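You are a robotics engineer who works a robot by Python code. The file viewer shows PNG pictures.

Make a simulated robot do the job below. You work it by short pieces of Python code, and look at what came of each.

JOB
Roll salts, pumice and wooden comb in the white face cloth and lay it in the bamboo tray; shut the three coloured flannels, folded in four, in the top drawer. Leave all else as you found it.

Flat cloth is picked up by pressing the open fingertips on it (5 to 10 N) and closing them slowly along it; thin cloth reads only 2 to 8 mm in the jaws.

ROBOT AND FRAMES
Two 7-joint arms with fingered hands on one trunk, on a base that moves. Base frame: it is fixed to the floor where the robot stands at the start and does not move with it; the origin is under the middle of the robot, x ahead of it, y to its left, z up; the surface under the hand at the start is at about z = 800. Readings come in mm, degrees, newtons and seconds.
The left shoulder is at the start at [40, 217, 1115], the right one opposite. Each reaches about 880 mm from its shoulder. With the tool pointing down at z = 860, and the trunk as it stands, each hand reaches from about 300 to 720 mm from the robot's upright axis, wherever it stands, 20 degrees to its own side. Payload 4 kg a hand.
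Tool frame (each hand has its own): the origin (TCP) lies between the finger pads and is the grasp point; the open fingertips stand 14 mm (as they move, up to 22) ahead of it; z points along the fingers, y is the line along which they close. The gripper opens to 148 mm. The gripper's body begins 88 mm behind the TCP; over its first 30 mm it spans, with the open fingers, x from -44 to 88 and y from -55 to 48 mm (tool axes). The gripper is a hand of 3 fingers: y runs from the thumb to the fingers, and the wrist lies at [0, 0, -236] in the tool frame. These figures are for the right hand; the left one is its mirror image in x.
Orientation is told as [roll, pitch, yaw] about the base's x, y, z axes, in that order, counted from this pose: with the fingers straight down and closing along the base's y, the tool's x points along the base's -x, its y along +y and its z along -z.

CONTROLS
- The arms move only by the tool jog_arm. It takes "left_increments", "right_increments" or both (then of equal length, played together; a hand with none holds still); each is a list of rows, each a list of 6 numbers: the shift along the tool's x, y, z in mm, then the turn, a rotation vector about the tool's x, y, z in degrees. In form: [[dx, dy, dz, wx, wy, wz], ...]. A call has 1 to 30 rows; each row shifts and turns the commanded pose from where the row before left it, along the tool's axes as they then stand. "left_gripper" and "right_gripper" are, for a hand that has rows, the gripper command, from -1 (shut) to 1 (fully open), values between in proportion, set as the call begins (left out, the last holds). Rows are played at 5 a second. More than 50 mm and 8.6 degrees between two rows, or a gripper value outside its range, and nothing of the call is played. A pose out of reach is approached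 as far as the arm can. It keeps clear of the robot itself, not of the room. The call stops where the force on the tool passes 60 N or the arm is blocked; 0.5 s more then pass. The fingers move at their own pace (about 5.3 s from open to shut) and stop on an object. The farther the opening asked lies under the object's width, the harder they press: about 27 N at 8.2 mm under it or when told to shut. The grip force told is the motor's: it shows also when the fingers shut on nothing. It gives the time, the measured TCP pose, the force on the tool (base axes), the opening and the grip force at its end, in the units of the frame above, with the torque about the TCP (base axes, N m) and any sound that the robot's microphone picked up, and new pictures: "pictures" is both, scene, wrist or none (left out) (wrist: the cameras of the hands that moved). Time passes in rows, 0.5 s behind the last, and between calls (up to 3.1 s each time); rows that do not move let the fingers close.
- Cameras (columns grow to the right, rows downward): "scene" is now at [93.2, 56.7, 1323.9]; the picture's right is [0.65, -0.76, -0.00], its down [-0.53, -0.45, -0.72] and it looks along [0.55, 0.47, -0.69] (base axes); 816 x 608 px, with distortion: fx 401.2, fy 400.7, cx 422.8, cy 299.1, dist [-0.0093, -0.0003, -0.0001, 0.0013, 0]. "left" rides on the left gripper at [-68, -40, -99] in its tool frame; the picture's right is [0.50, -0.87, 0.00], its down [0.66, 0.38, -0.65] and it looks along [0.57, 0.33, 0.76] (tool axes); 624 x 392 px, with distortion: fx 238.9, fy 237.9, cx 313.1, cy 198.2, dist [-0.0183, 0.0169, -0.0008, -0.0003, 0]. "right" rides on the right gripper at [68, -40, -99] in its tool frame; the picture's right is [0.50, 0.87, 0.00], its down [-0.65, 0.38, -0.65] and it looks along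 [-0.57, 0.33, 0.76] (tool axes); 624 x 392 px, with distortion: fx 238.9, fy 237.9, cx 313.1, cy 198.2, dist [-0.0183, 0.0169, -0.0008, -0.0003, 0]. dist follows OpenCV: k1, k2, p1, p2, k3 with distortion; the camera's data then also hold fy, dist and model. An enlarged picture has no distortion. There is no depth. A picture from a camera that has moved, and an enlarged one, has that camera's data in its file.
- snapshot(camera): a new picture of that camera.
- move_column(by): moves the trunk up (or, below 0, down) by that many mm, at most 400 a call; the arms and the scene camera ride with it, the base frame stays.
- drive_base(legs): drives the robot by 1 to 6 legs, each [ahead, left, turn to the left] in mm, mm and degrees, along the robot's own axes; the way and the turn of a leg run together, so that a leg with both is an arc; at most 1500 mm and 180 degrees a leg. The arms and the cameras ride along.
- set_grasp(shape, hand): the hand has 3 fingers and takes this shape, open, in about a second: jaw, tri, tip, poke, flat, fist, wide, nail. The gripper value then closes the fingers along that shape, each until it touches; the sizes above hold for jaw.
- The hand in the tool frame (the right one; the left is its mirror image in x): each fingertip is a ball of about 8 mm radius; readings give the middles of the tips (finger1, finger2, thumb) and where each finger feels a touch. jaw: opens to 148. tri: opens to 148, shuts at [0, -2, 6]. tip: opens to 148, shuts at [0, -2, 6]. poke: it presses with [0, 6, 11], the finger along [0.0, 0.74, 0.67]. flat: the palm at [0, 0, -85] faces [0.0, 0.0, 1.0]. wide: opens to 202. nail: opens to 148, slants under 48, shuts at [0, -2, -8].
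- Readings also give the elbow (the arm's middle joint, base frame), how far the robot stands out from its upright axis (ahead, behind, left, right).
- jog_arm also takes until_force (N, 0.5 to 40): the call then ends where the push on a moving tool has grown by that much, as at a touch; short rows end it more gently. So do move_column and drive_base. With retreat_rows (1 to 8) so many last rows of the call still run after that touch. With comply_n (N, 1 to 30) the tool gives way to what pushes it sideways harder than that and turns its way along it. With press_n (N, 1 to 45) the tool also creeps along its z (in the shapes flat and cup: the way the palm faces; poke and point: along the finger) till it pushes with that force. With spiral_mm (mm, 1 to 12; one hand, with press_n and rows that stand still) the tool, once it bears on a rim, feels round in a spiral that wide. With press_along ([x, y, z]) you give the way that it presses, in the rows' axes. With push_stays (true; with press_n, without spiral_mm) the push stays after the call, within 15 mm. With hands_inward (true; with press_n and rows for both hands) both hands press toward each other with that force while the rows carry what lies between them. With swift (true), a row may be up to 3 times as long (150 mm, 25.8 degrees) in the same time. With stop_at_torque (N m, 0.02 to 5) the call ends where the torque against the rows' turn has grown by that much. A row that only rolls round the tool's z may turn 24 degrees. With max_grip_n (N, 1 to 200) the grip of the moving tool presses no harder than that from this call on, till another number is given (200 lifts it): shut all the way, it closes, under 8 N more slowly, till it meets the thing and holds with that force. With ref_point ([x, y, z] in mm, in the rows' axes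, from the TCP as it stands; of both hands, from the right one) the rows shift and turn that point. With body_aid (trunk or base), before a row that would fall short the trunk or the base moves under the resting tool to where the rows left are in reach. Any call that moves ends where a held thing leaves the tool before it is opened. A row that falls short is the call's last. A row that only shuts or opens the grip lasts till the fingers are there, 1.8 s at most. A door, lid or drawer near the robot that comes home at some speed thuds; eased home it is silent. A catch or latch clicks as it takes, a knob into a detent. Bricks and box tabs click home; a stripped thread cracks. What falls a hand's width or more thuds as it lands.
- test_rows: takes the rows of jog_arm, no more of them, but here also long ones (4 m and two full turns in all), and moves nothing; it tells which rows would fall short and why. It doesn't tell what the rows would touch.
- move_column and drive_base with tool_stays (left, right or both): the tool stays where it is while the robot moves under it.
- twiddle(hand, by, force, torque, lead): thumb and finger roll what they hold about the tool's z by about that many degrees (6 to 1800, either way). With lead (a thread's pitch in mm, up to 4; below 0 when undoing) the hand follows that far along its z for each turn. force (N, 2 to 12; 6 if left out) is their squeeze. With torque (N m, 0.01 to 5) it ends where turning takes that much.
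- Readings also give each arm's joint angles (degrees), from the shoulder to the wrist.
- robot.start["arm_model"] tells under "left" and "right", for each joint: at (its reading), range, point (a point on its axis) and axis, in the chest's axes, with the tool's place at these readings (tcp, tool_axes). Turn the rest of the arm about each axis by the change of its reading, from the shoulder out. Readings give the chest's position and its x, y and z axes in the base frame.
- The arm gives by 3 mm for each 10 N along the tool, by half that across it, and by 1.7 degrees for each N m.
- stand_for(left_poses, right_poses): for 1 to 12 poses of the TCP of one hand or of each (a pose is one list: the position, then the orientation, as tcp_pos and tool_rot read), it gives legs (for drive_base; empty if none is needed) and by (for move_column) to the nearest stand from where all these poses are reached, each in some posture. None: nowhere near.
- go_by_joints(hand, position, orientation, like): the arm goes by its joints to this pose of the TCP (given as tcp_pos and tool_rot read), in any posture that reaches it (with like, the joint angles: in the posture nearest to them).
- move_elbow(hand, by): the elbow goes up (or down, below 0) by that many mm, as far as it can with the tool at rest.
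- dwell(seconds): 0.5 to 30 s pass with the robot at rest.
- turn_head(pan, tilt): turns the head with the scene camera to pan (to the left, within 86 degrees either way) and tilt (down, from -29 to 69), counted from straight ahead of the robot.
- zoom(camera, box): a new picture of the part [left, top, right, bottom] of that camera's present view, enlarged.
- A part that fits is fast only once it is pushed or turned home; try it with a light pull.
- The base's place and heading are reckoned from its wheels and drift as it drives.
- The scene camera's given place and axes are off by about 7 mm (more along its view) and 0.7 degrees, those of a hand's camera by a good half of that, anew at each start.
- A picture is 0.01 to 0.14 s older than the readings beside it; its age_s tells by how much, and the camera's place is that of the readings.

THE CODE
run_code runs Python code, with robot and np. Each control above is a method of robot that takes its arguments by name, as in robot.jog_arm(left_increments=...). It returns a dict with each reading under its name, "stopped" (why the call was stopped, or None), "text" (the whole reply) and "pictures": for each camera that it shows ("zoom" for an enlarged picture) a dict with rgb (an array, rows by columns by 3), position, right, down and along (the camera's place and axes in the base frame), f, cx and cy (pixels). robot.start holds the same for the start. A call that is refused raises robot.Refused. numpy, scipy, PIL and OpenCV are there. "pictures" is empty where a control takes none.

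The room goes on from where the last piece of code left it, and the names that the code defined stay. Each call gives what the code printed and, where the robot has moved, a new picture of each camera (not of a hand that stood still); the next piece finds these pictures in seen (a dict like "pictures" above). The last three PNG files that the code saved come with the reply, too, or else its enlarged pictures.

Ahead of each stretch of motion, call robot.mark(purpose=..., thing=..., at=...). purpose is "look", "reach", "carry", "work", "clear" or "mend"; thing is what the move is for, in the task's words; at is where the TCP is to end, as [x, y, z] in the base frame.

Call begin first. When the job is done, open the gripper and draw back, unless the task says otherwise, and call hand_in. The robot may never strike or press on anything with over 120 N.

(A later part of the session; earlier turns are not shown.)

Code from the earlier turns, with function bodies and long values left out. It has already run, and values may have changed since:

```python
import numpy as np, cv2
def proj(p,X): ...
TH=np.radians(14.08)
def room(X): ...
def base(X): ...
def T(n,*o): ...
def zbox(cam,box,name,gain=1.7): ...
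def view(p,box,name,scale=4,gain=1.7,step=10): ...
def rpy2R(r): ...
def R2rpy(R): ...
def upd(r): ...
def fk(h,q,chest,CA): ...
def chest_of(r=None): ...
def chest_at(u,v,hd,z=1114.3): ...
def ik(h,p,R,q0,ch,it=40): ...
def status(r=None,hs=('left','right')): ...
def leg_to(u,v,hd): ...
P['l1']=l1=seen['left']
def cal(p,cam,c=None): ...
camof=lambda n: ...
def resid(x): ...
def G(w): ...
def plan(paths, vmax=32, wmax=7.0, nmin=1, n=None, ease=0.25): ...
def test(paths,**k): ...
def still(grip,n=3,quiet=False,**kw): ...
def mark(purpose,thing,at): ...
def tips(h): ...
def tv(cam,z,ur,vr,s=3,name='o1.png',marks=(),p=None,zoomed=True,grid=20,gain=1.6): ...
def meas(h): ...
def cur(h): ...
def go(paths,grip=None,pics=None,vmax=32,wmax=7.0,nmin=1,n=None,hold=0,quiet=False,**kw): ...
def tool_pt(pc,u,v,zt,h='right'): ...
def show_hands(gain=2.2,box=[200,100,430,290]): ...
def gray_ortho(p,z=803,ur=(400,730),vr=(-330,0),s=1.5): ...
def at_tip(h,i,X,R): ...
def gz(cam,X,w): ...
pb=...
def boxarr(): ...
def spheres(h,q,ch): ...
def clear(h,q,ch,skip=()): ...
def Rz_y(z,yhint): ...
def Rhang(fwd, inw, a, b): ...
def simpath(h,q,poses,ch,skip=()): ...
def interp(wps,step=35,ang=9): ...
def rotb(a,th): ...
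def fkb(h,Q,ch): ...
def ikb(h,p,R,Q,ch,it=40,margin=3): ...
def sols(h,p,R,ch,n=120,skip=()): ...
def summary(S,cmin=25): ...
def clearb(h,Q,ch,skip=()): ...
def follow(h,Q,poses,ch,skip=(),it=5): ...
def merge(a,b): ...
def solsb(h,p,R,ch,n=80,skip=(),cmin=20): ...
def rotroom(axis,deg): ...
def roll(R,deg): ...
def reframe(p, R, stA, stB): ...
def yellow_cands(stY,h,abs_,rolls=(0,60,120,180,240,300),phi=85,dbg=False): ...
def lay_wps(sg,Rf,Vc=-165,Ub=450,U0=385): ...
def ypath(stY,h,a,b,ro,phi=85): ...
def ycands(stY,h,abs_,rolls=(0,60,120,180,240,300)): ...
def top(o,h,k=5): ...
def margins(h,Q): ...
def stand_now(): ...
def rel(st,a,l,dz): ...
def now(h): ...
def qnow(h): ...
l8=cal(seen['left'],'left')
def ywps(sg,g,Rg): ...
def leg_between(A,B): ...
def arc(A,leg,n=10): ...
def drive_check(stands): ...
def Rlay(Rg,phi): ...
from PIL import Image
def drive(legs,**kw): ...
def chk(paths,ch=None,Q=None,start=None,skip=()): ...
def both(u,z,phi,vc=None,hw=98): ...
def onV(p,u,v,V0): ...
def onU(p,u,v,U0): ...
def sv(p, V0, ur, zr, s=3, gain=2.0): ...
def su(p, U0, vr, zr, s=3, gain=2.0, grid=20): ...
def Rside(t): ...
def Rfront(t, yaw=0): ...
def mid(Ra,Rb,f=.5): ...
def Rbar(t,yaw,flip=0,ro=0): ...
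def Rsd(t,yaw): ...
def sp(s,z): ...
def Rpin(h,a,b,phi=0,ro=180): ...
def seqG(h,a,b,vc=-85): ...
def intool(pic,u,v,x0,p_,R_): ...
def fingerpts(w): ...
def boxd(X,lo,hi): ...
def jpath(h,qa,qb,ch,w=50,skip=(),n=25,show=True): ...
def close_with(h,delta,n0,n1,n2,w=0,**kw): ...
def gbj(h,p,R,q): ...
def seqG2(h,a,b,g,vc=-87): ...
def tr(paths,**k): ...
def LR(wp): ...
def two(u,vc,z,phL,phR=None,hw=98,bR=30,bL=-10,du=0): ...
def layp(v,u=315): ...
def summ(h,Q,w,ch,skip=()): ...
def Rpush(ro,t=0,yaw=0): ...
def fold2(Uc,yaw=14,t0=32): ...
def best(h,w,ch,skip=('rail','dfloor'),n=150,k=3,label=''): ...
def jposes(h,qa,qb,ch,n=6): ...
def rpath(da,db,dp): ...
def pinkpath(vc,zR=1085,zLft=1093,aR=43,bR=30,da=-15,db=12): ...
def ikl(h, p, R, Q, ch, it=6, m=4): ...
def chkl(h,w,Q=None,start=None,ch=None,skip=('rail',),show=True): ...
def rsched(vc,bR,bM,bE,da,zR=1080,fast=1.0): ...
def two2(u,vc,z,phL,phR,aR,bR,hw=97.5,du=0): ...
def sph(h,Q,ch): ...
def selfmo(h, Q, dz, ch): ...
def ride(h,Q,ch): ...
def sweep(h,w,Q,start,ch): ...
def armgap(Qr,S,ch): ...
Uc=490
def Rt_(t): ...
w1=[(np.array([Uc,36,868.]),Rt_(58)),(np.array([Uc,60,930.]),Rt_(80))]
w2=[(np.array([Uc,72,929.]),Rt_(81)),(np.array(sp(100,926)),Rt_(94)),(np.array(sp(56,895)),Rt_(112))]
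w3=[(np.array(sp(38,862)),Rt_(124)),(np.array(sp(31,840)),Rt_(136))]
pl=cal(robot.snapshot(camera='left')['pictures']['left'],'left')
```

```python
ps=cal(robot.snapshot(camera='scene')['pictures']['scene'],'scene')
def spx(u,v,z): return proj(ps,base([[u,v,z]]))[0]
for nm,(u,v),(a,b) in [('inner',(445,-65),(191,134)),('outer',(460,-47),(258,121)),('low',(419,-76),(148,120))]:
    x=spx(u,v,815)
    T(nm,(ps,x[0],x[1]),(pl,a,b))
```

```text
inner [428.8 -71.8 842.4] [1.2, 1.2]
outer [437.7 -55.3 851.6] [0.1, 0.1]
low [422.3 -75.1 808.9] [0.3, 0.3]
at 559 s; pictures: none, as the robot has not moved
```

```python
w4=[(np.array([488,-92,854.]),Rt_(134)),(np.array([488,-100,895.]),Rt_(120)),(np.array([487,-30,935.]),Rsd(78,3)),(np.array([486,60,905.]),Rsd(45,1)),(np.array([486,90,845.]),Rsd(30,0))]
Q,E,C=chkl('left',w4,skip=('rail','counter'));tr({'left':w4})
QA2=sweep('left',w4,qnow('left'),now('left'),chest_of());S2,_=sph('left',QA2,chest_of());print(armgap(qnow('right'),S2,chest_of()))
mark('clear','pink flannel',[488,-100,895])
still({'left':32},n=5)
go({'left':w4[:2]},vmax=14,wmax=5)
tv('scene',815,(380,640),(-220,160),s=2.4,name='o2.png')
```

```text
[488. -92. 854.] err 0 cl 104 jump 4 [  68.   -6.  -96.   52.  104. -142.   27.] [ 314.  -38. 1109.]
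[ 488. -100.  895.] err 0 cl 119 jump 7 [  72.    4.  -90.   70.  110. -139.   30.] [ 332.   23. 1139.]
[487. -30. 935.] err 0 cl 140 jump 4 [  62.   31.  -58.   88.  112. -117.   -0.] [ 276.  196. 1109.]
[486.  60. 905.] err 0 cl 88 jump 7 [  45.   40.  -34.   69.  128. -106.  -45.] [ 205.  249. 1059.]
[486.  90. 845.] err 0 cl 58 jump 15 [  48.   31.  -28.   29.  139. -117.  -71.] [ 238.  205. 1055.]
20 rows: every row is in reach
left 
24.743878238521063
t 560.8 stopped: None
left tcp [487.9 -45.5 839.7] z [0.09, 0.72, -0.69] y [0.05, -0.7, -0.72] F [ 0.6 -0.6 -1. ] w 32.5 gf 0.1 elb [ 316.8    5.1 1102. ] q [  67.    1.  -98.   60.  103. -142.   29.]
robot [ -53.  -188.5] hd 0.3 chest z 1248.6 out [600.0, 280.0, 280.0, 500.0]
t 563.2 stopped: None
left tcp [487.6 -99.5 895.2] z [0.09, 0.5, -0.86] y [0.05, -0.86, -0.5] F [ 0.   0.  -1.5] w 32.5 gf 0.1 elb [ 332.8   27.9 1145. ] q [  74.    4.  -92.   72.  112. -139.   32.]
robot [ -53.1 -188.4] hd 0.3 chest z 1248.6 out [600.0, 280.0, 280.0, 500.0]
at 563 s; pictures: scene, left, o2.png
```

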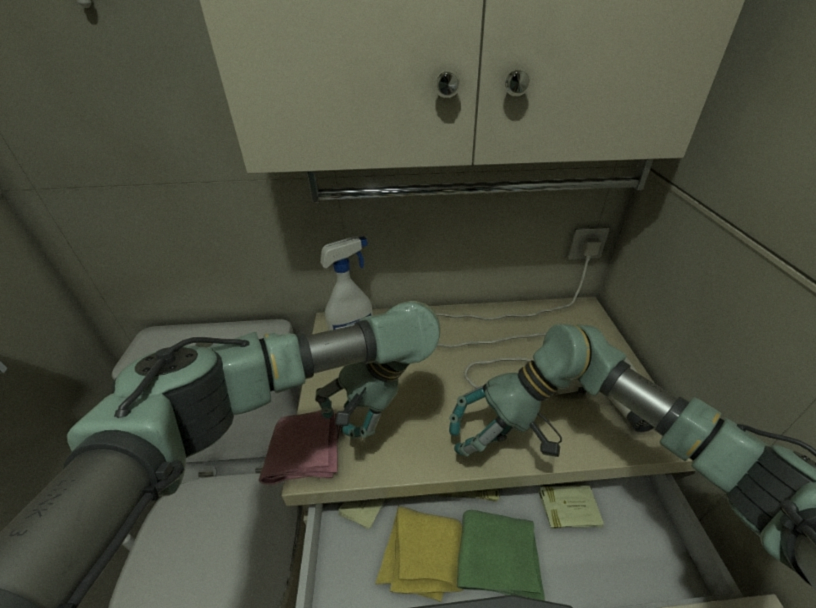

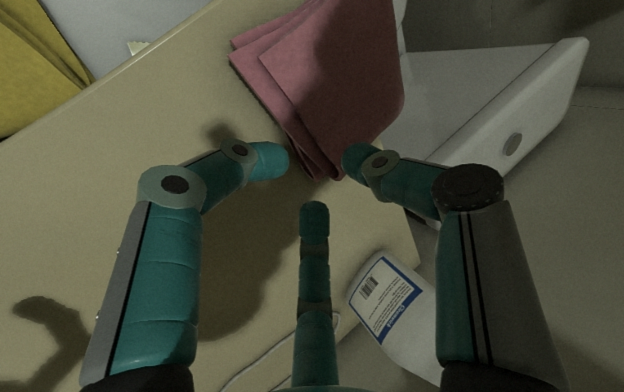

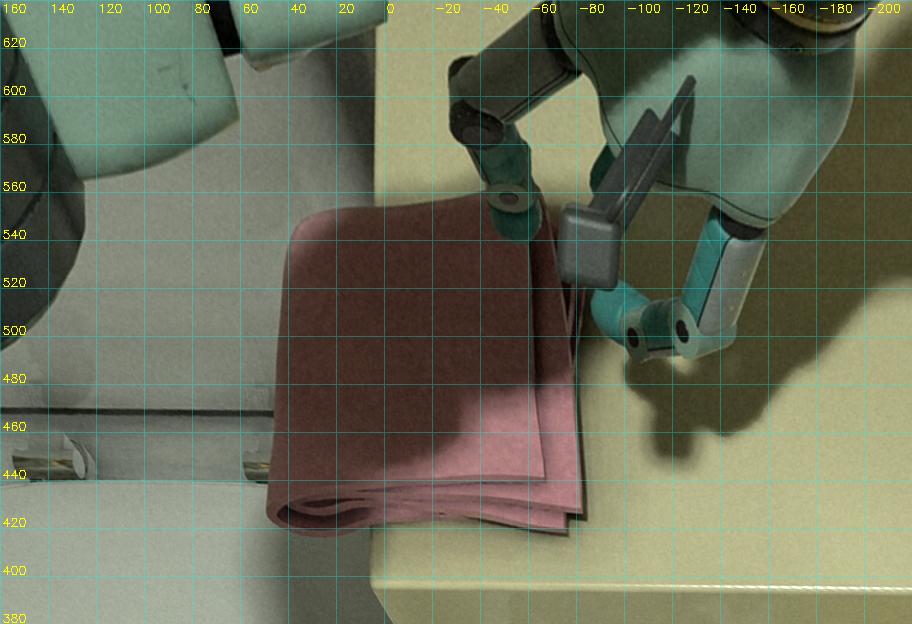

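```python
w5=[(np.array([487,-25,925.]),Rsd(78,3)),(np.array([486,45,895.]),Rsd(48,1)),(np.array([486,66,835.]),Rsd(30,0))]
Q,E,C=chkl('left',w5,skip=('rail','counter'));tr({'left':w5})
mark('reach','pink flannel: overhanging fold',[486,14,826])
go({'left':w5},grip={'left':88},vmax=26,wmax=7)
pl=cal(robot.snapshot(camera='left')['pictures']['left'],'left')
Image.fromarray(sv(pl,38,(400,580),(760,860),s=5)).save('o1.png')
tv('scene',815,(380,640),(-220,160),s=2.4,name='o2.png')
print(tips('left'))
```

```text
[487. -25. 925.] err 0 cl 136 jump 4 [  61.   32.  -58.   87.  110. -115.   -2.] [ 273.  200. 1107.]
[486.  45. 895.] err 0 cl 91 jump 6 [  45.   39.  -37.   71.  124. -103.  -43.] [ 207.  245. 1058.]
[486.  66. 835.] err 0 cl 84 jump 14 [  46.   30.  -29.   34.  138. -112.  -71.] [ 231.  201. 1042.]
16 rows: every row is in reach
left 
t 567.5 stopped: None
left tcp [484.9  67.  834.3] z [0.0, -0.87, -0.5] y [0.01, -0.5, 0.87] F [-1.1 -0.   1.4] w 87.2 gf 0.1 elb [ 220.6  205.5 1035. ] q [  43.   31.  -26.   38.  137. -112.  -68.]
robot [ -53.1 -188.4] hd 0.3 chest z 1248.8 out [620.0, 280.0, 510.0, 500.0]
[[441.8  48.9 854.8]
 [530.5  48.7 853.2]
 [484.9  87.8 786.4]]
at 568 s; pictures: scene, left, o1.png, o2.png
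```

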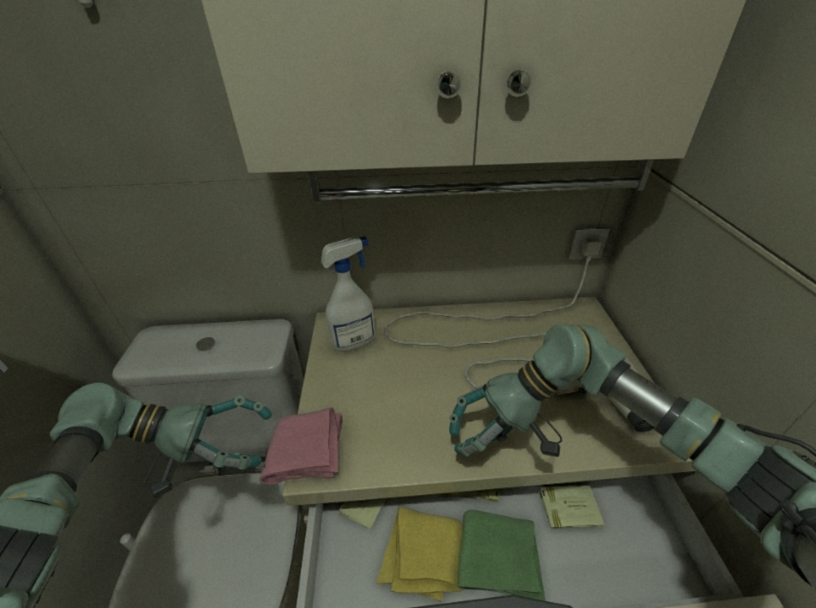

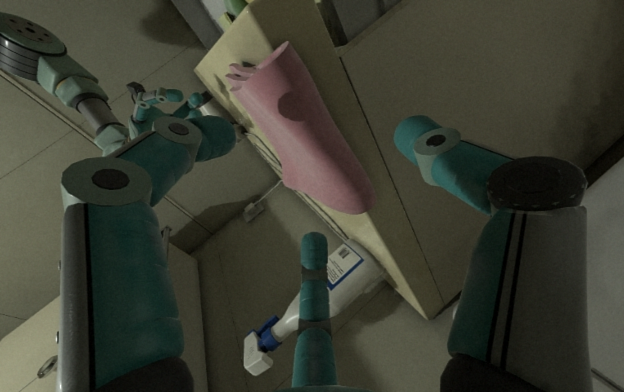

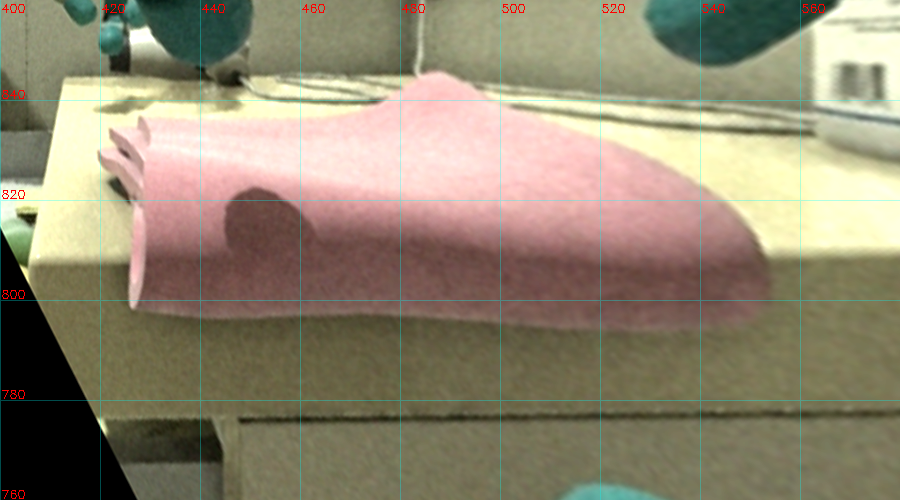

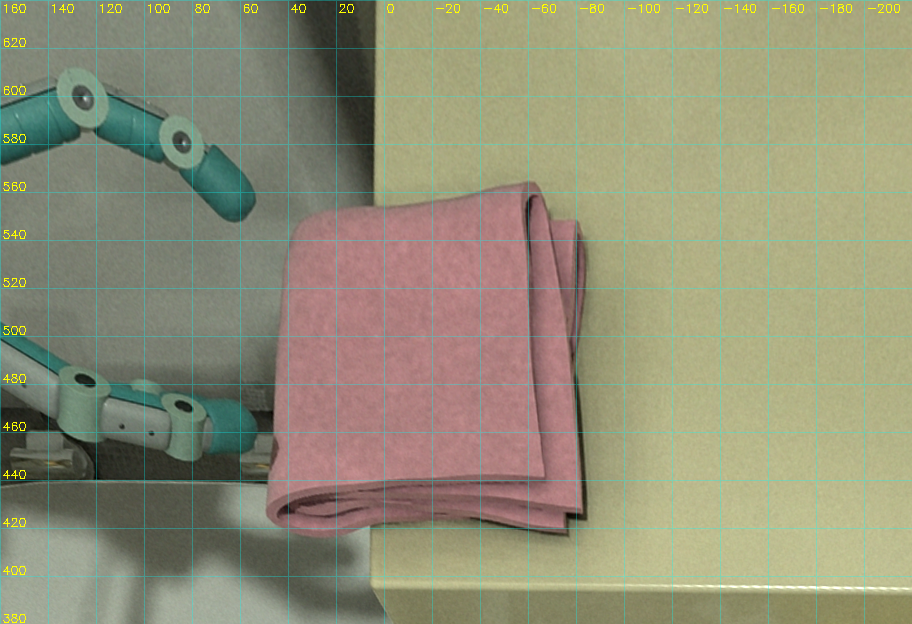

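```python
go({'left':[(np.array([490,12.5,827.]),Rsd(28,0))]},vmax=18,quiet=True)
still({'left':0},n=16,max_grip_n=15)
print(tips('left'))
tv('scene',815,(380,640),(-220,160),s=2.4,name='o2.png')
```

```text
t 575.6 stopped: None
left tcp [489.6  16.6 825.6] z [0.0, -0.88, -0.48] y [0.0, -0.48, 0.88] F [-0.7  7.8  0.7] w 3.0 gf 15.0 elb [ 217.   186.8 1017. ] q [  41.   28.  -26.   44.  132. -106.  -67.]
robot [ -53.1 -188.4] hd 0.3 chest z 1248.8 out [600.0, 280.0, 460.0, 490.0]
  > left_touch: [-, -, [-4.1, -20.7, 17.3]]
[[485.9  10.4 826.8]
 [495.9   9.1 825.9]
 [489.4  17.2 805.2]]
at 576 s; pictures: scene, left, o2.png
```

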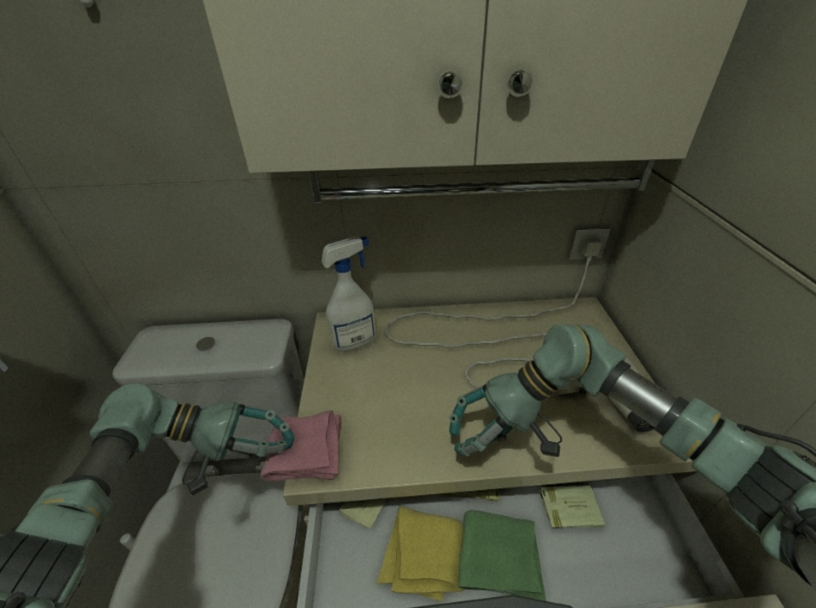

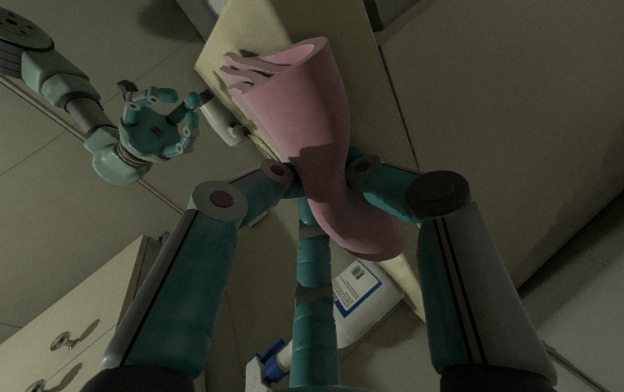

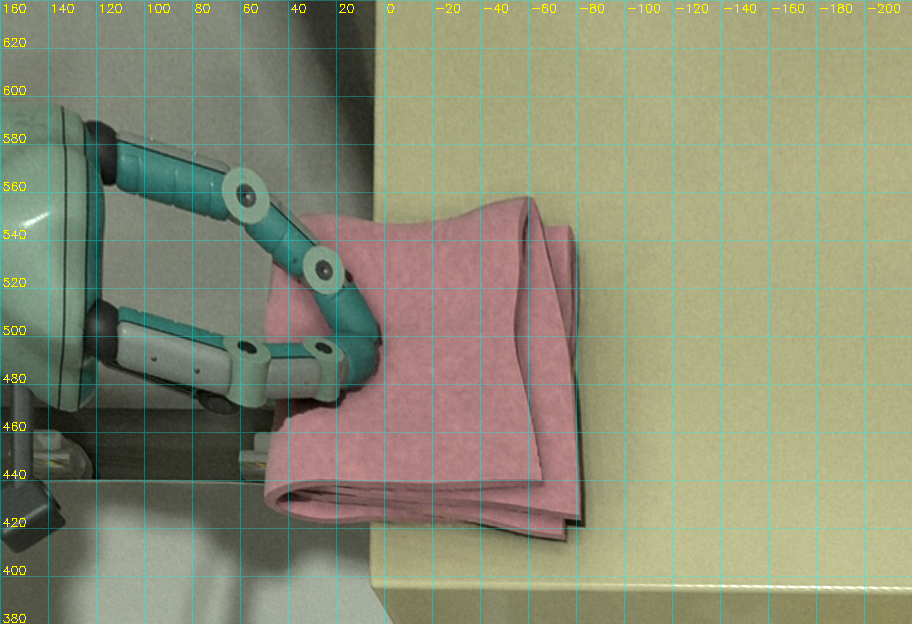

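```python
mark('carry','pink flannel to the top drawer',[292,-455,737])
go({'left':[(np.array([490,18,850.]),Rsd(29,0)),(np.array([484,0,928.]),Rsd(36,0))]},vmax=18)
import os,glob
print(sorted(glob.glob('*.png'),key=os.path.getmtime)[:80])
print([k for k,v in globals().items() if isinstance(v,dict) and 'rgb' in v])
print(TH,np.degrees(TH))
```

```text
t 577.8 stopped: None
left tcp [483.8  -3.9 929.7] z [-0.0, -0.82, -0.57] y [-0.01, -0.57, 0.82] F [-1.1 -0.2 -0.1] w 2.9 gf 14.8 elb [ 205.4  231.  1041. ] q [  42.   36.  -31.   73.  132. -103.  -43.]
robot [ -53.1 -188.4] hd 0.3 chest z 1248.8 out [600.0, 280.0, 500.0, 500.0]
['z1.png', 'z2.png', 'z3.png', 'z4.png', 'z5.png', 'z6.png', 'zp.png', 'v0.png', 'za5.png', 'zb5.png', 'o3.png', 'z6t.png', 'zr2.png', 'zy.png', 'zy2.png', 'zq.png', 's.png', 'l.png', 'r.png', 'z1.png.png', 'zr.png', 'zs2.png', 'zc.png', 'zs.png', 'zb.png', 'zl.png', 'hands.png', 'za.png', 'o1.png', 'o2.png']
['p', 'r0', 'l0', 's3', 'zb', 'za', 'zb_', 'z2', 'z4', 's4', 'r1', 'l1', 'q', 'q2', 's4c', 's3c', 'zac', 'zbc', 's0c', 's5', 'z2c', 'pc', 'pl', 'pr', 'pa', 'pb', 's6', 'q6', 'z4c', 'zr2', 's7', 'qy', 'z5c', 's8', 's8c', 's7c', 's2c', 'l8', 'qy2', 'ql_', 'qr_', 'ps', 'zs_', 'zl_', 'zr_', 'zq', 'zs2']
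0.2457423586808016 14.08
at 578 s; pictures: scene, left
```

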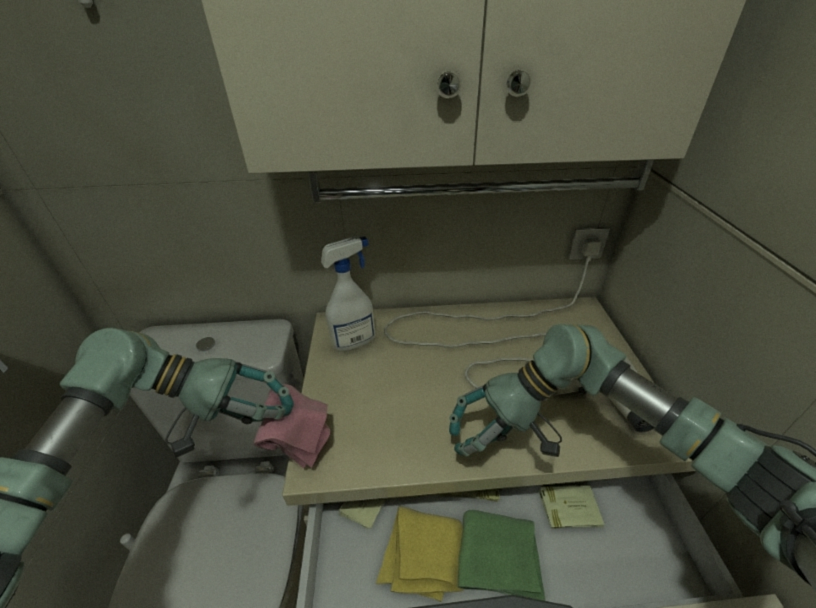

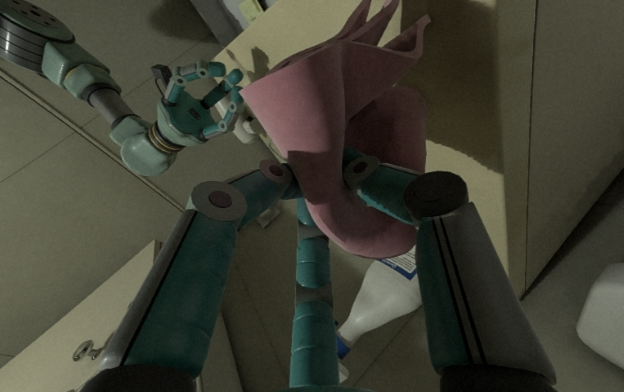

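```python
tp=base([[-450,-150,0],[-450,100,0],[-450,-400,0],[-600,-150,0],[-350,150,0],[-350,-450,0]])
for k,v in list(globals().items()):
    if isinstance(v,dict) and 'rgb' in v and 'along' in v:
        try:
            d=(tp-v['position'])@np.array(v['along']);uv=proj(v,tp);H,W=v['rgb'].shape[:2]
            ok=(d>0)&(uv[:,0]>0)&(uv[:,0]<W)&(uv[:,1]>0)&(uv[:,1]<H)
            if ok.any(): print(k,room(v['position']),room(np.array(v['along'])*100),ok)
        except Exception as e: print(k,e)
print(robot.start['text'][:1500])
```

```text
l0 [ 598.1  -45.1 1074.5] [-47.   45.4 -75.7] [ True  True  True  True  True  True]
l1 [ 654.8   69.9 1074.2] [-61.5  22.4 -75.6] [ True  True  True  True  True  True]
pc [ 800.6 -348.4  918.3] [-28.5  58.2 -76.1] [ True  True  True  True  True  True]
pb [ 577.6 -334.8  950.9] [-56.5  31.6 -76.2] [ True  True  True  True  True  True]
l8 [ -29.8  446.5 1039.3] [ 44.3 -48.1 -75.6] [ True False  True  True False  True]
clock: 0.0
left_tcp_pos: [522.6, 140.9, 975.6]
left_tool_rot: [0.0, 0.1, 0.1]
left_contact_force: [0.0, 0.0, 0.0]
left_ft_torque: [0.0, 0.0, 0.0]
left_gripper_width: 147.8
left_finger_force: 0.1
left_shape: jaw
left_fingertips: [[-70.9, 41.4, 6.1], [71.0, 40.6, 5.6], [0.3, -82.2, 6.2]]
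left_joint angles: [104.4, 30.0, -94.2, 92.2, -114.6, 113.0, -64.9]
left_elbow: [362.0, 373.0, 1195.0]
right_tcp_pos: [473.3, -273.3, 983.5]
right_tool_rot: [0.1, 0.1, -0.1]
right_contact_force: [0.0, 0.0, 0.0]
right_ft_torque: [0.0, 0.0, 0.0]
right_gripper_width: 147.8
right_finger_force: 0.0
right_shape: jaw
right_fingertips: [[71.0, 42.1, 5.4], [-71.5, 40.8, 5.6], [-0.1, -81.4, 5.9]]
right_joint angles: [97.3, 50.4, -80.2, 105.0, -128.5, 130.0, 99.0]
right_elbow: [293.0, -479.0, 1153.0]
trunk travel left (down, up): [-285.0, 220.0]
robot x, y, heading: [-1.1, 3.7, -0.0]
stands out: [620.0, 280.0, 440.0, 550.0]
chest position: [5.3, -0.7, 1114.3]
chest axes: [[1.0, 0.0, -0.0047], [0.0, 1.0, 0.0006], [0.0047, -0.0006, 1.0]]
head pan, tilt: [40.7, 43.7]
at 578 s; pictures: none, as the robot has not moved
```

```python
ims=[]
for v in (l1,pb,l8):
    im=np.clip(v['rgb']*2.0,0,255).astype(np.uint8).copy()
    for (u,w) in [(-450,-150),(-450,100),(-450,-400),(-600,-150),(-800,-150)]:
        x=proj(v,base([[u,w,0]]))[0];cv2.circle(im,(int(x[0]),int(x[1])),4,(255,0,0),1)
    ims.append(im)
for i,im in enumerate(ims): Image.fromarray(im).resize((936,588)).save(f'o{i+1}.png')
```

```text
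at 578 s; pictures: o1.png, o2.png, o3.png
```

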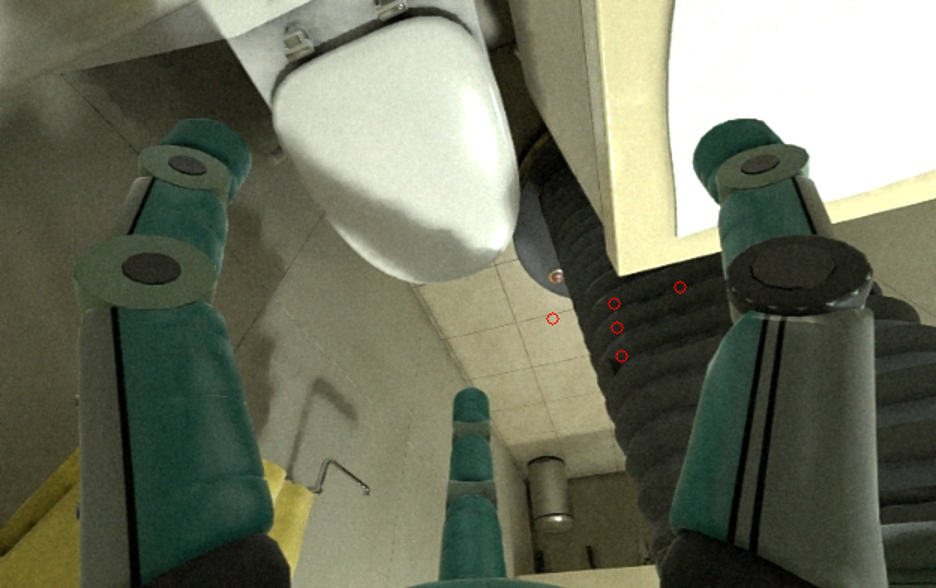

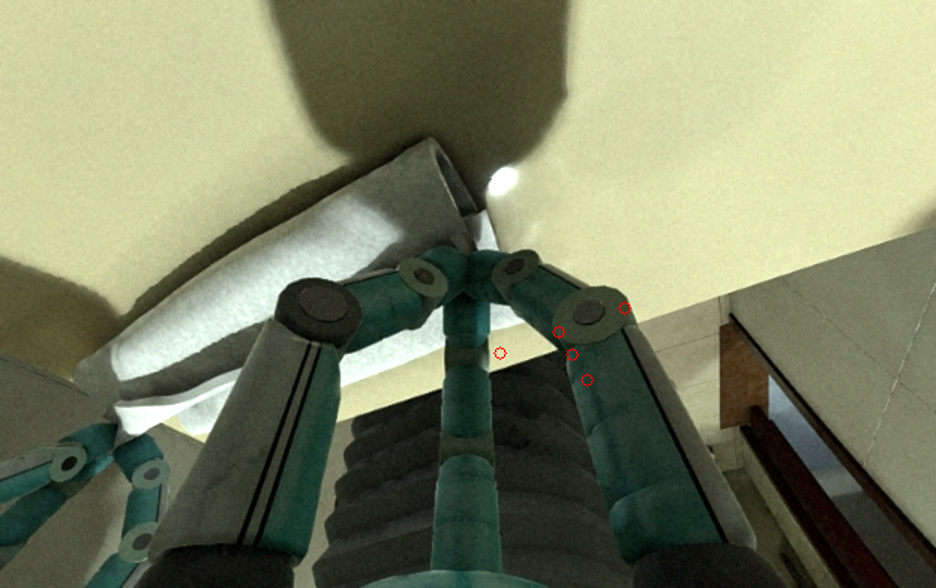

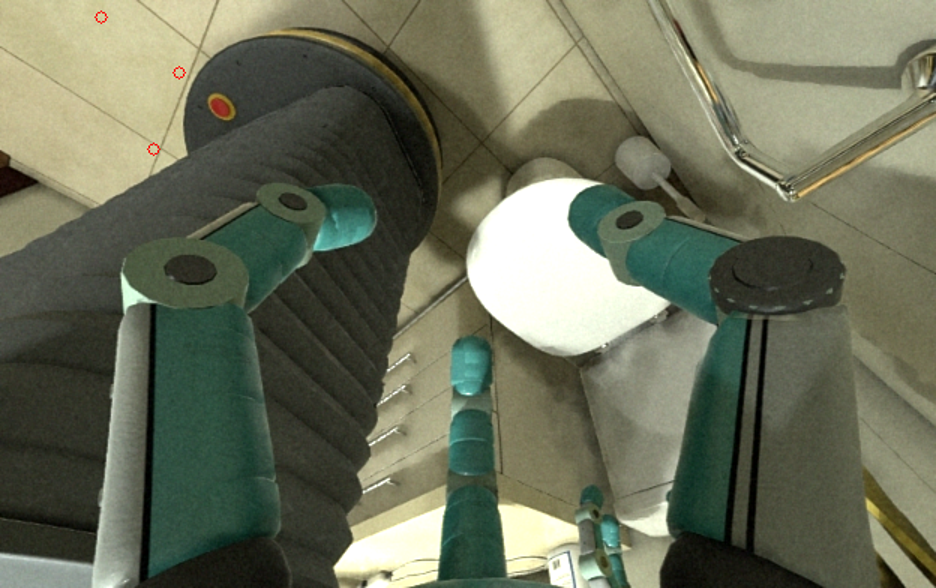

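```python
tv('scene',700,(180,460),(-720,-20),s=1.4,name='o1.png',zoomed=False)
QL0=qnow('left');QR0=qnow('right')
place=[(np.array(p,float),R) for p,R in [([304,-515,900],Rsd(44,-4)),([301,-515,830],Rsd(44,-4)),([300,-455,737],Rsd(55,-4)),([300,-455,737],Rsd(76,-4)),([300,-455,850],Rsd(76,-4))]]
res=[]
for st in [(-150,-150,-20),(-170,-150,-22),(-170,-130,-25),(-190,-150,-25),(-190,-150,-30)]:
  for z in (1248,1170):
    c=chest_at(*st,z);c0=chest_at(*st,1248)
    sL=ride('left',QL0,c0);sR=ride('right',QR0,c0)
    Qa,_,_=chkl('left',[sL],Q=QL0,start=ride('left',QL0,c),ch=c,show=False)
    Qb,_,_=chkl('right',[sR],Q=QR0,start=ride('right',QR0,c),ch=c,show=False)
    Qe,E,C=chkl('left',place,Q=Qa,start=sL,ch=c,skip=('rail','dfloor','dfront'),show=False)
    SBs,_=sph('left',sweep('left',place,Qa,sL,c),c)
    print(st,z,'L',sL[0].round(),E,C,Qe.round(),'R',sR[0].round(),'cl',clearb('right',np.atleast_2d(QR0),c0,('rail',)).round())
    for t,yaw,ro in [(30,12,-120),(35,15,-90),(35,15,0),(35,15,-45),(40,25,-45),(40,25,0),(40,25,-90)]:
        Rk=Rbar(t,yaw,ro=ro)
        pre=[(np.array([150,-440,850.]),mid(sR[1],Rk,0.55)),(np.array([85,-400,790.]),Rk)]
        Qk,E1,C1=chkl('right',pre,Q=Qb,start=sR,ch=c,show=False)
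        g=armgap(Qk,SBs,c)
        Qm,E2,C2=chkl('right',[(np.array([110,-365,712.]),Rk),(np.array([150,-360,700.]),Rk),(np.array([388,-360,700.]),Rk)],Q=Qk,start=pre[-1],ch=c,show=False,skip=('rail','dfront','dhandle','dfloor','dleft','counter','cabinet'))
        if E1<4 and E2<4: print('    ',(t,yaw,ro),E1,C1,round(g),Qk[0].round(),E2,C2,Qm[0].round())
```

```text
(-150, -150, -20) 1248 L [ 420. -163.  934.] 0 44 [[  51.  -10.  -52.   63.   75. -109.   14.]] R [ 276. -425.  871.] cl [39.]
     (35, 15, -90) 0 0 97 [ -33.   19.   -5.  128. -155.   49.   47.] 0 -22 [  14.   -3.  -14.   68. -157.   38.   41.]
     (35, 15, 0) 0 22 97 [ -32.   25.  -10.  128. -159.   44.  148.] 0 -20 [  14.   -2.  -15.   68. -157.   38.  132.]
     (35, 15, -45) 0 12 97 [ -32.   25.  -11.  128. -160.   43.  105.] 0 -20 [  14.   -2.  -15.   68. -157.   38.   87.]
     (40, 25, -45) 0 8 96 [ -23.   41.  -22.  128. -160.   45.  121.] 0 52 [  24.   10.  -39.   65. -145.   38.  103.]
     (40, 25, 0) 0 19 96 [ -24.   39.  -19.  128. -158.   47.  161.] 0 25 [  23.    9.  -36.   65. -145.   40.  146.]
     (40, 25, -90) 0 -3 96 [ -23.   41.  -22.  128. -160.   45.   76.] 0 52 [  24.   10.  -39.   65. -145.   38.   58.]
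(-150, -150, -20) 1170 L [ 420. -163.  934.] 0 44 [[  61.   -6.  -60.   70.   91. -115.   27.]] R [ 276. -425.  871.] cl [39.]
(-170, -150, -22) 1248 L [ 399. -182.  934.] 0 44 [[  52.   -8.  -51.   61.   75. -108.   12.]] R [ 246. -440.  871.] cl [36.]
     (35, 15, -90) 3 10 97 [ -28.   17.   -7.  126. -157.   53.   46.] 0 -28 [  18.   -5.  -15.   60. -155.   36.   38.]
     (35, 15, 0) 0 27 97 [ -27.   22.  -11.  126. -160.   49.  144.] 0 -17 [  19.   -4.  -19.   60. -154.   35.  132.]
     (35, 15, -45) 0 20 97 [ -27.   23.  -11.  126. -160.   49.  100.] 0 -17 [  19.   -4.  -18.   60. -154.   35.   87.]
     (40, 25, -45) 0 18 96 [ -16.   40.  -27.  126. -160.   48.  121.] 0 56 [  29.    7.  -42.   57. -139.   36.   99.]
     (40, 25, 0) 0 26 96 [ -17.   38.  -23.  126. -158.   50.  161.] 0 43 [  28.    6.  -38.   57. -140.   37.  141.]
     (40, 25, -90) 0 7 96 [ -17.   39.  -25.  126. -159.   49.   74.] 0 55 [  29.    7.  -41.   57. -139.   36.   54.]
(-170, -150, -22) 1170 L [ 399. -182.  934.] 0 44 [[  62.   -4.  -58.   68.   91. -114.   24.]] R [ 246. -440.  871.] cl [36.]
(-170, -130, -25) 1248 L [ 397. -192.  934.] 0 44 [[  53.   -7.  -50.   59.   74. -107.   12.]] R [ 230. -441.  871.] cl [51.]
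     (35, 15, -90) 0 33 97 [ -21.   31.  -18.  124. -160.   45.   64.] 0 26 [  25.    2.  -34.   56. -146.   28.   52.]
     (35, 15, 0) 0 48 97 [ -21.   31.  -19.  124. -160.   44.  155.] 0 27 [  25.    2.  -35.   56. -146.   28.  143.]
     (35, 15, -45) 0 42 97 [ -22.   30.  -17.  124. -159.   45.  107.] 0 23 [  24.    1.  -32.   56. -146.   29.   95.]
     (40, 25, -45) 0 41 96 [  -8.   46.  -35.  123. -157.   43.  126.] 0 72 [  35.    8.  -53.   51. -126.   30.   98.]
     (40, 25, 0) 0 47 96 [ -13.   39.  -25.  123. -152.   50.  157.] 0 52 [  31.    4.  -39.   51. -134.   37.  134.]
     (40, 25, -90) 0 31 96 [  -5.   49.  -41.  123. -160.   40.   88.] 0 77 [  37.    9.  -59.   51. -122.   27.   57.]
(-170, -130, -25) 1170 L [ 397. -192.  934.] 0 44 [[  62.   -4.  -57.   66.   90. -113.   25.]] R [ 230. -441.  871.] cl [51.]
     (40, 25, -45) 0 19 96 [  -5.   50.  -32.  137. -160.   57.  131.] 1 69 [  30.    9.  -39.   72. -150.   52.  104.]
     (40, 25, 0) 0 26 96 [  -8.   46.  -25.  137. -158.   61.  168.] 1 59 [  30.    9.  -39.   72. -150.   52.  149.]
     (40, 25, -90) 0 9 96 [  -5.   50.  -32.  137. -160.   57.   86.] 1 69 [  31.    9.  -39.   72. -150.   52.   59.]
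(-190, -150, -25) 1248 L [ 377. -212.  934.] 0 44 [[  54.   -4.  -50.   60.   76. -107.   11.]] R [ 210. -461.  871.] cl [31.]
     (35, 15, 0) 0 30 97 [ -21.   18.  -12.  124. -160.   56.  138.] 0 -27 [  25.   -7.  -19.   49. -149.   31.  126.]
     (35, 15, -45) 0 27 97 [ -22.   15.   -9.  124. -159.   58.   89.] 0 -37 [  24.   -9.  -16.   50. -150.   33.   78.]
     (40, 25, -45) 0 27 96 [  -7.   40.  -34.  123. -160.   49.  122.] 0 54 [  35.    2.  -47.   44. -127.   31.   92.]
     (40, 25, 0) 0 30 96 [ -10.   36.  -28.  123. -158.   54.  159.] 0 45 [  34.   -0.  -40.   44. -132.   34.  133.]
     (40, 25, -90) 0 19 96 [  -7.   39.  -33.  123. -159.   50.   75.] 0 54 [  35.    2.  -47.   44. -127.   31.   47.]
(-190, -150, -25) 1170 L [ 377. -212.  934.] 0 44 [[  63.   -0.  -57.   68.   92. -113.   23.]] R [ 210. -461.  871.] cl [31.]
(-190, -150, -30) 1248 L [ 369. -261.  934.] 0 44 [[  52.    3.  -49.   68.   79. -109.   16.]] R [ 181. -495.  871.] cl [27.]
     (35, 15, 0) 0 30 97 [ -17.   17.  -16.  122. -160.   58.  135.] 0 -37 [  29.  -11.  -22.   41. -142.   29.  120.]
     (35, 15, -45) 0 29 97 [ -17.   17.  -16.  122. -160.   59.   90.] 0 -38 [  29.  -11.  -22.   41. -142.   29.   75.]
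     (40, 25, -45) 0 29 96 [   2.   40.  -44.  121. -159.   49.  124.] 0 49 [  41.   -4.  -55.   33. -111.   28.   82.]
     (40, 25, 0) 0 30 96 [  -4.   34.  -33.  121. -156.   56.  156.] 0 34 [  38.   -7.  -41.   33. -124.   33.  121.]
     (40, 25, -90) 0 27 96 [   4.   41.  -46.  121. -160.   48.   82.] 0 50 [  41.   -4.  -56.   33. -111.   28.   37.]
(-190, -150, -30) 1170 L [ 369. -261.  934.] 0 44 [[  62.    7.  -57.   74.   94. -114.   28.]] R [ 181. -495.  871.] cl [27.]
at 578 s; pictures: o1.png
```

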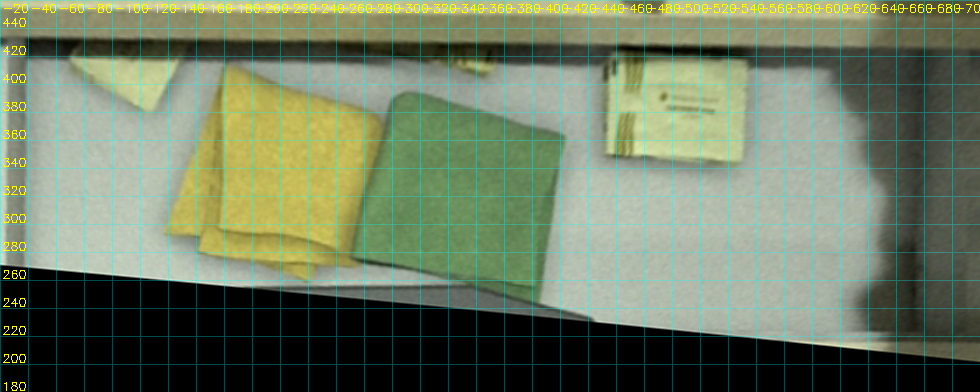

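```python
leg=leg_to(-170,-130,-25);print(leg)
drive([leg])
status()
tv('scene',800,(300,640),(-740,60),s=1.2,name='o1.png',zoomed=False)
tv('scene',700,(120,460),(-740,20),s=1.3,name='o2.png',zoomed=False)
```

```text
[-127.68665704778346, 32.37178496378001, -25.320000000000004]
t 580.9 stopped: None
left tcp [ 394.5 -189.9  929.5] z [-0.35, -0.74, -0.57] y [-0.25, -0.52, 0.82] F [-1.1  0.3  0.3] w 2.9 gf 14.7 elb [ 239.5  141.  1041. ] q [  42.   36.  -31.   73.  132. -103.  -43.]
right tcp [ 228.7 -438.5  866.4] z [0.21, 0.65, -0.73] y [0.27, 0.68, 0.68] F [ 1.3 -0.9  0.1] w 23.0 gf 0.0 elb [-102.6 -618.6 1043. ] q [  44.   36.  -52.   85. -113.   87.   91.]
robot [-172.6 -129.7] hd -24.7 chest z 1248.8 out [610.0, 280.0, 500.0, 500.0]
at 581 s; pictures: scene, right, left, o1.png, o2.png
```

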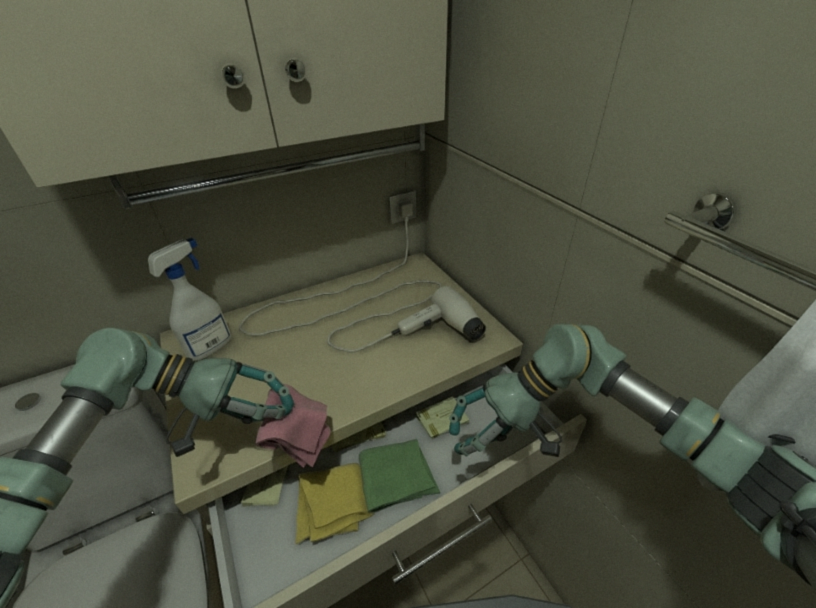

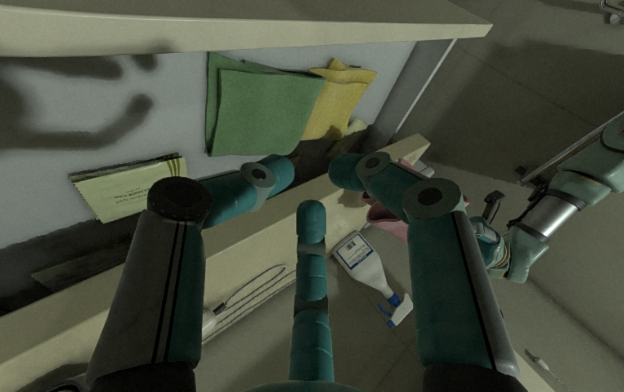

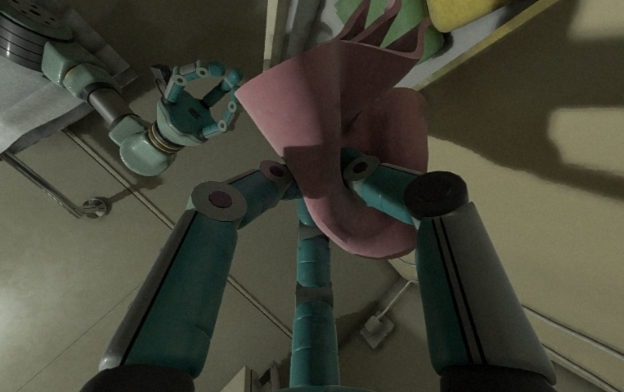

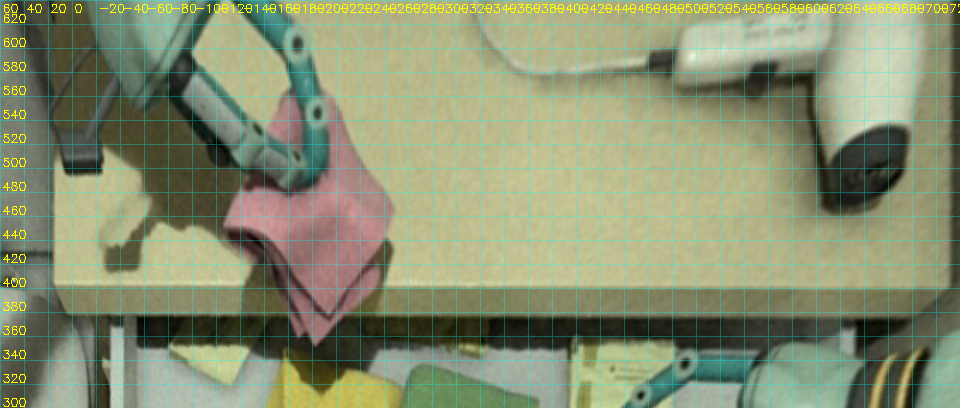

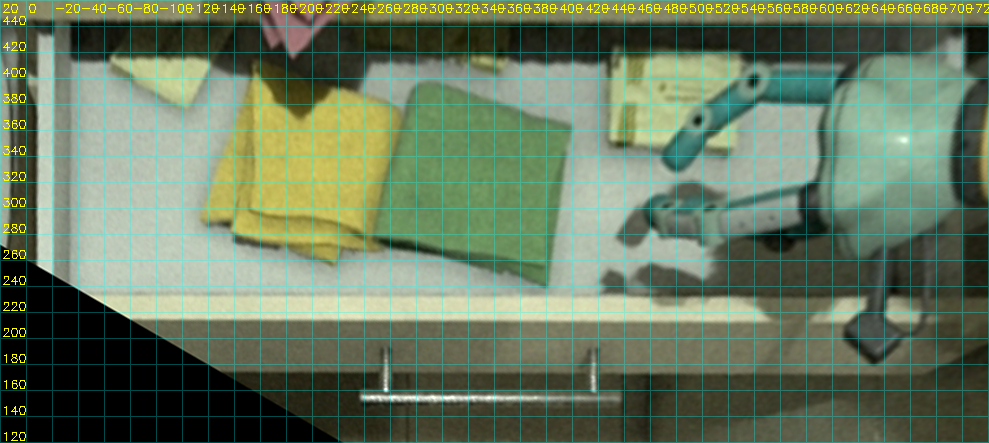

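```python
ps=cal(robot.snapshot(camera='scene')['pictures']['scene'],'scene');pl=cal(robot.snapshot(camera='left')['pictures']['left'],'left')
q1=zbox('scene',[600,170,816,560],'o1',1.8)
q2=zbox('left',[0,0,200,240],'o2',1.8)
T('rail end',(ps,668,218),(pl,78,215))
T('flange',(ps,714,211),(pl,95,207))
```

```text
rail end [ 161.4 -663.5 1246.3] [0.4, 0.4]
flange [ 145.3 -734.2 1244.6] [0.8, 0.8]
at 581 s; pictures: o1.png, o2.png
```

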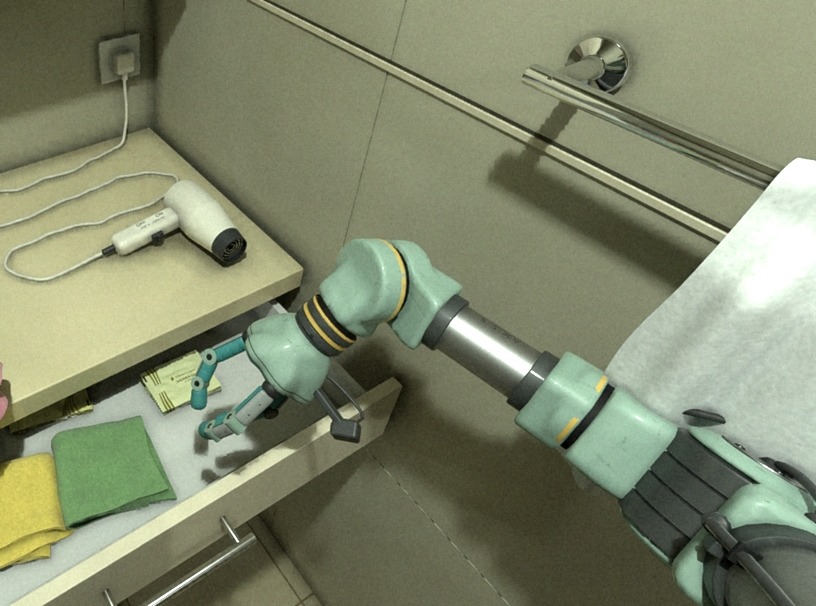

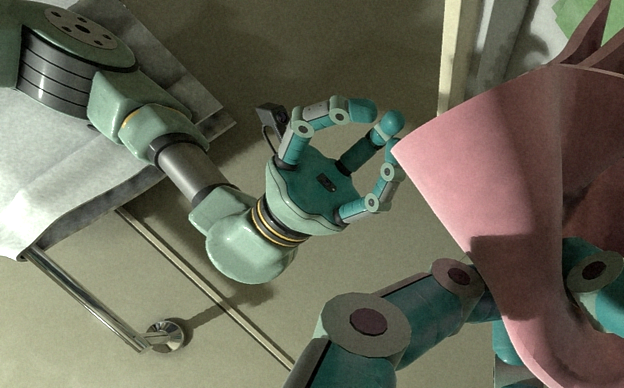

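```python
for nm,pp,u,v in [('top',q1,800,160),('edge',q1,610,365),('low',q1,578,485),('poke',q1,705,417),('Ltop',q2,20,258),('Ledge',q2,165,178),('Llow',q2,222,108),('Llow2',q2,235,122),('Llowfar',q2,115,0)]:
    print(nm,[onV(pp,u,v,V0).round() for V0 in(-650,-675)])
print(room(fkb('right',np.atleast_2d(qnow('right')),chest_of())[2][0]).round())
```

```text
top [array([  -1., -650., 1269.]), array([   3., -675., 1258.])]
edge [array([  13., -650., 1065.]), array([  17., -675., 1043.])]
low [array([ -20., -650.,  932.]), array([ -17., -675.,  903.])]
poke [array([ -48., -650., 1077.]), array([ -47., -675., 1056.])]
Ltop [array([   6., -650., 1247.]), array([ -10., -675., 1260.])]
Ledge [array([  28., -650., 1067.]), array([  13., -675., 1072.])]
Llow [array([   1., -650.,  955.]), array([ -15., -675.,  955.])]
Llow2 [array([  23., -650.,  955.]), array([   8., -675.,  955.])]
Llowfar [array([-163., -650.,  957.]), array([-187., -675.,  957.])]
[[-198. -279. 1250.]
 [-227. -342. 1250.]
 [-198. -427. 1187.]
 [-102. -618. 1044.]
 [  -9. -625. 1031.]
 [ 176. -590. 1042.]
 [ 188. -554. 1002.]]
at 581 s; pictures: none, as the robot has not moved
```

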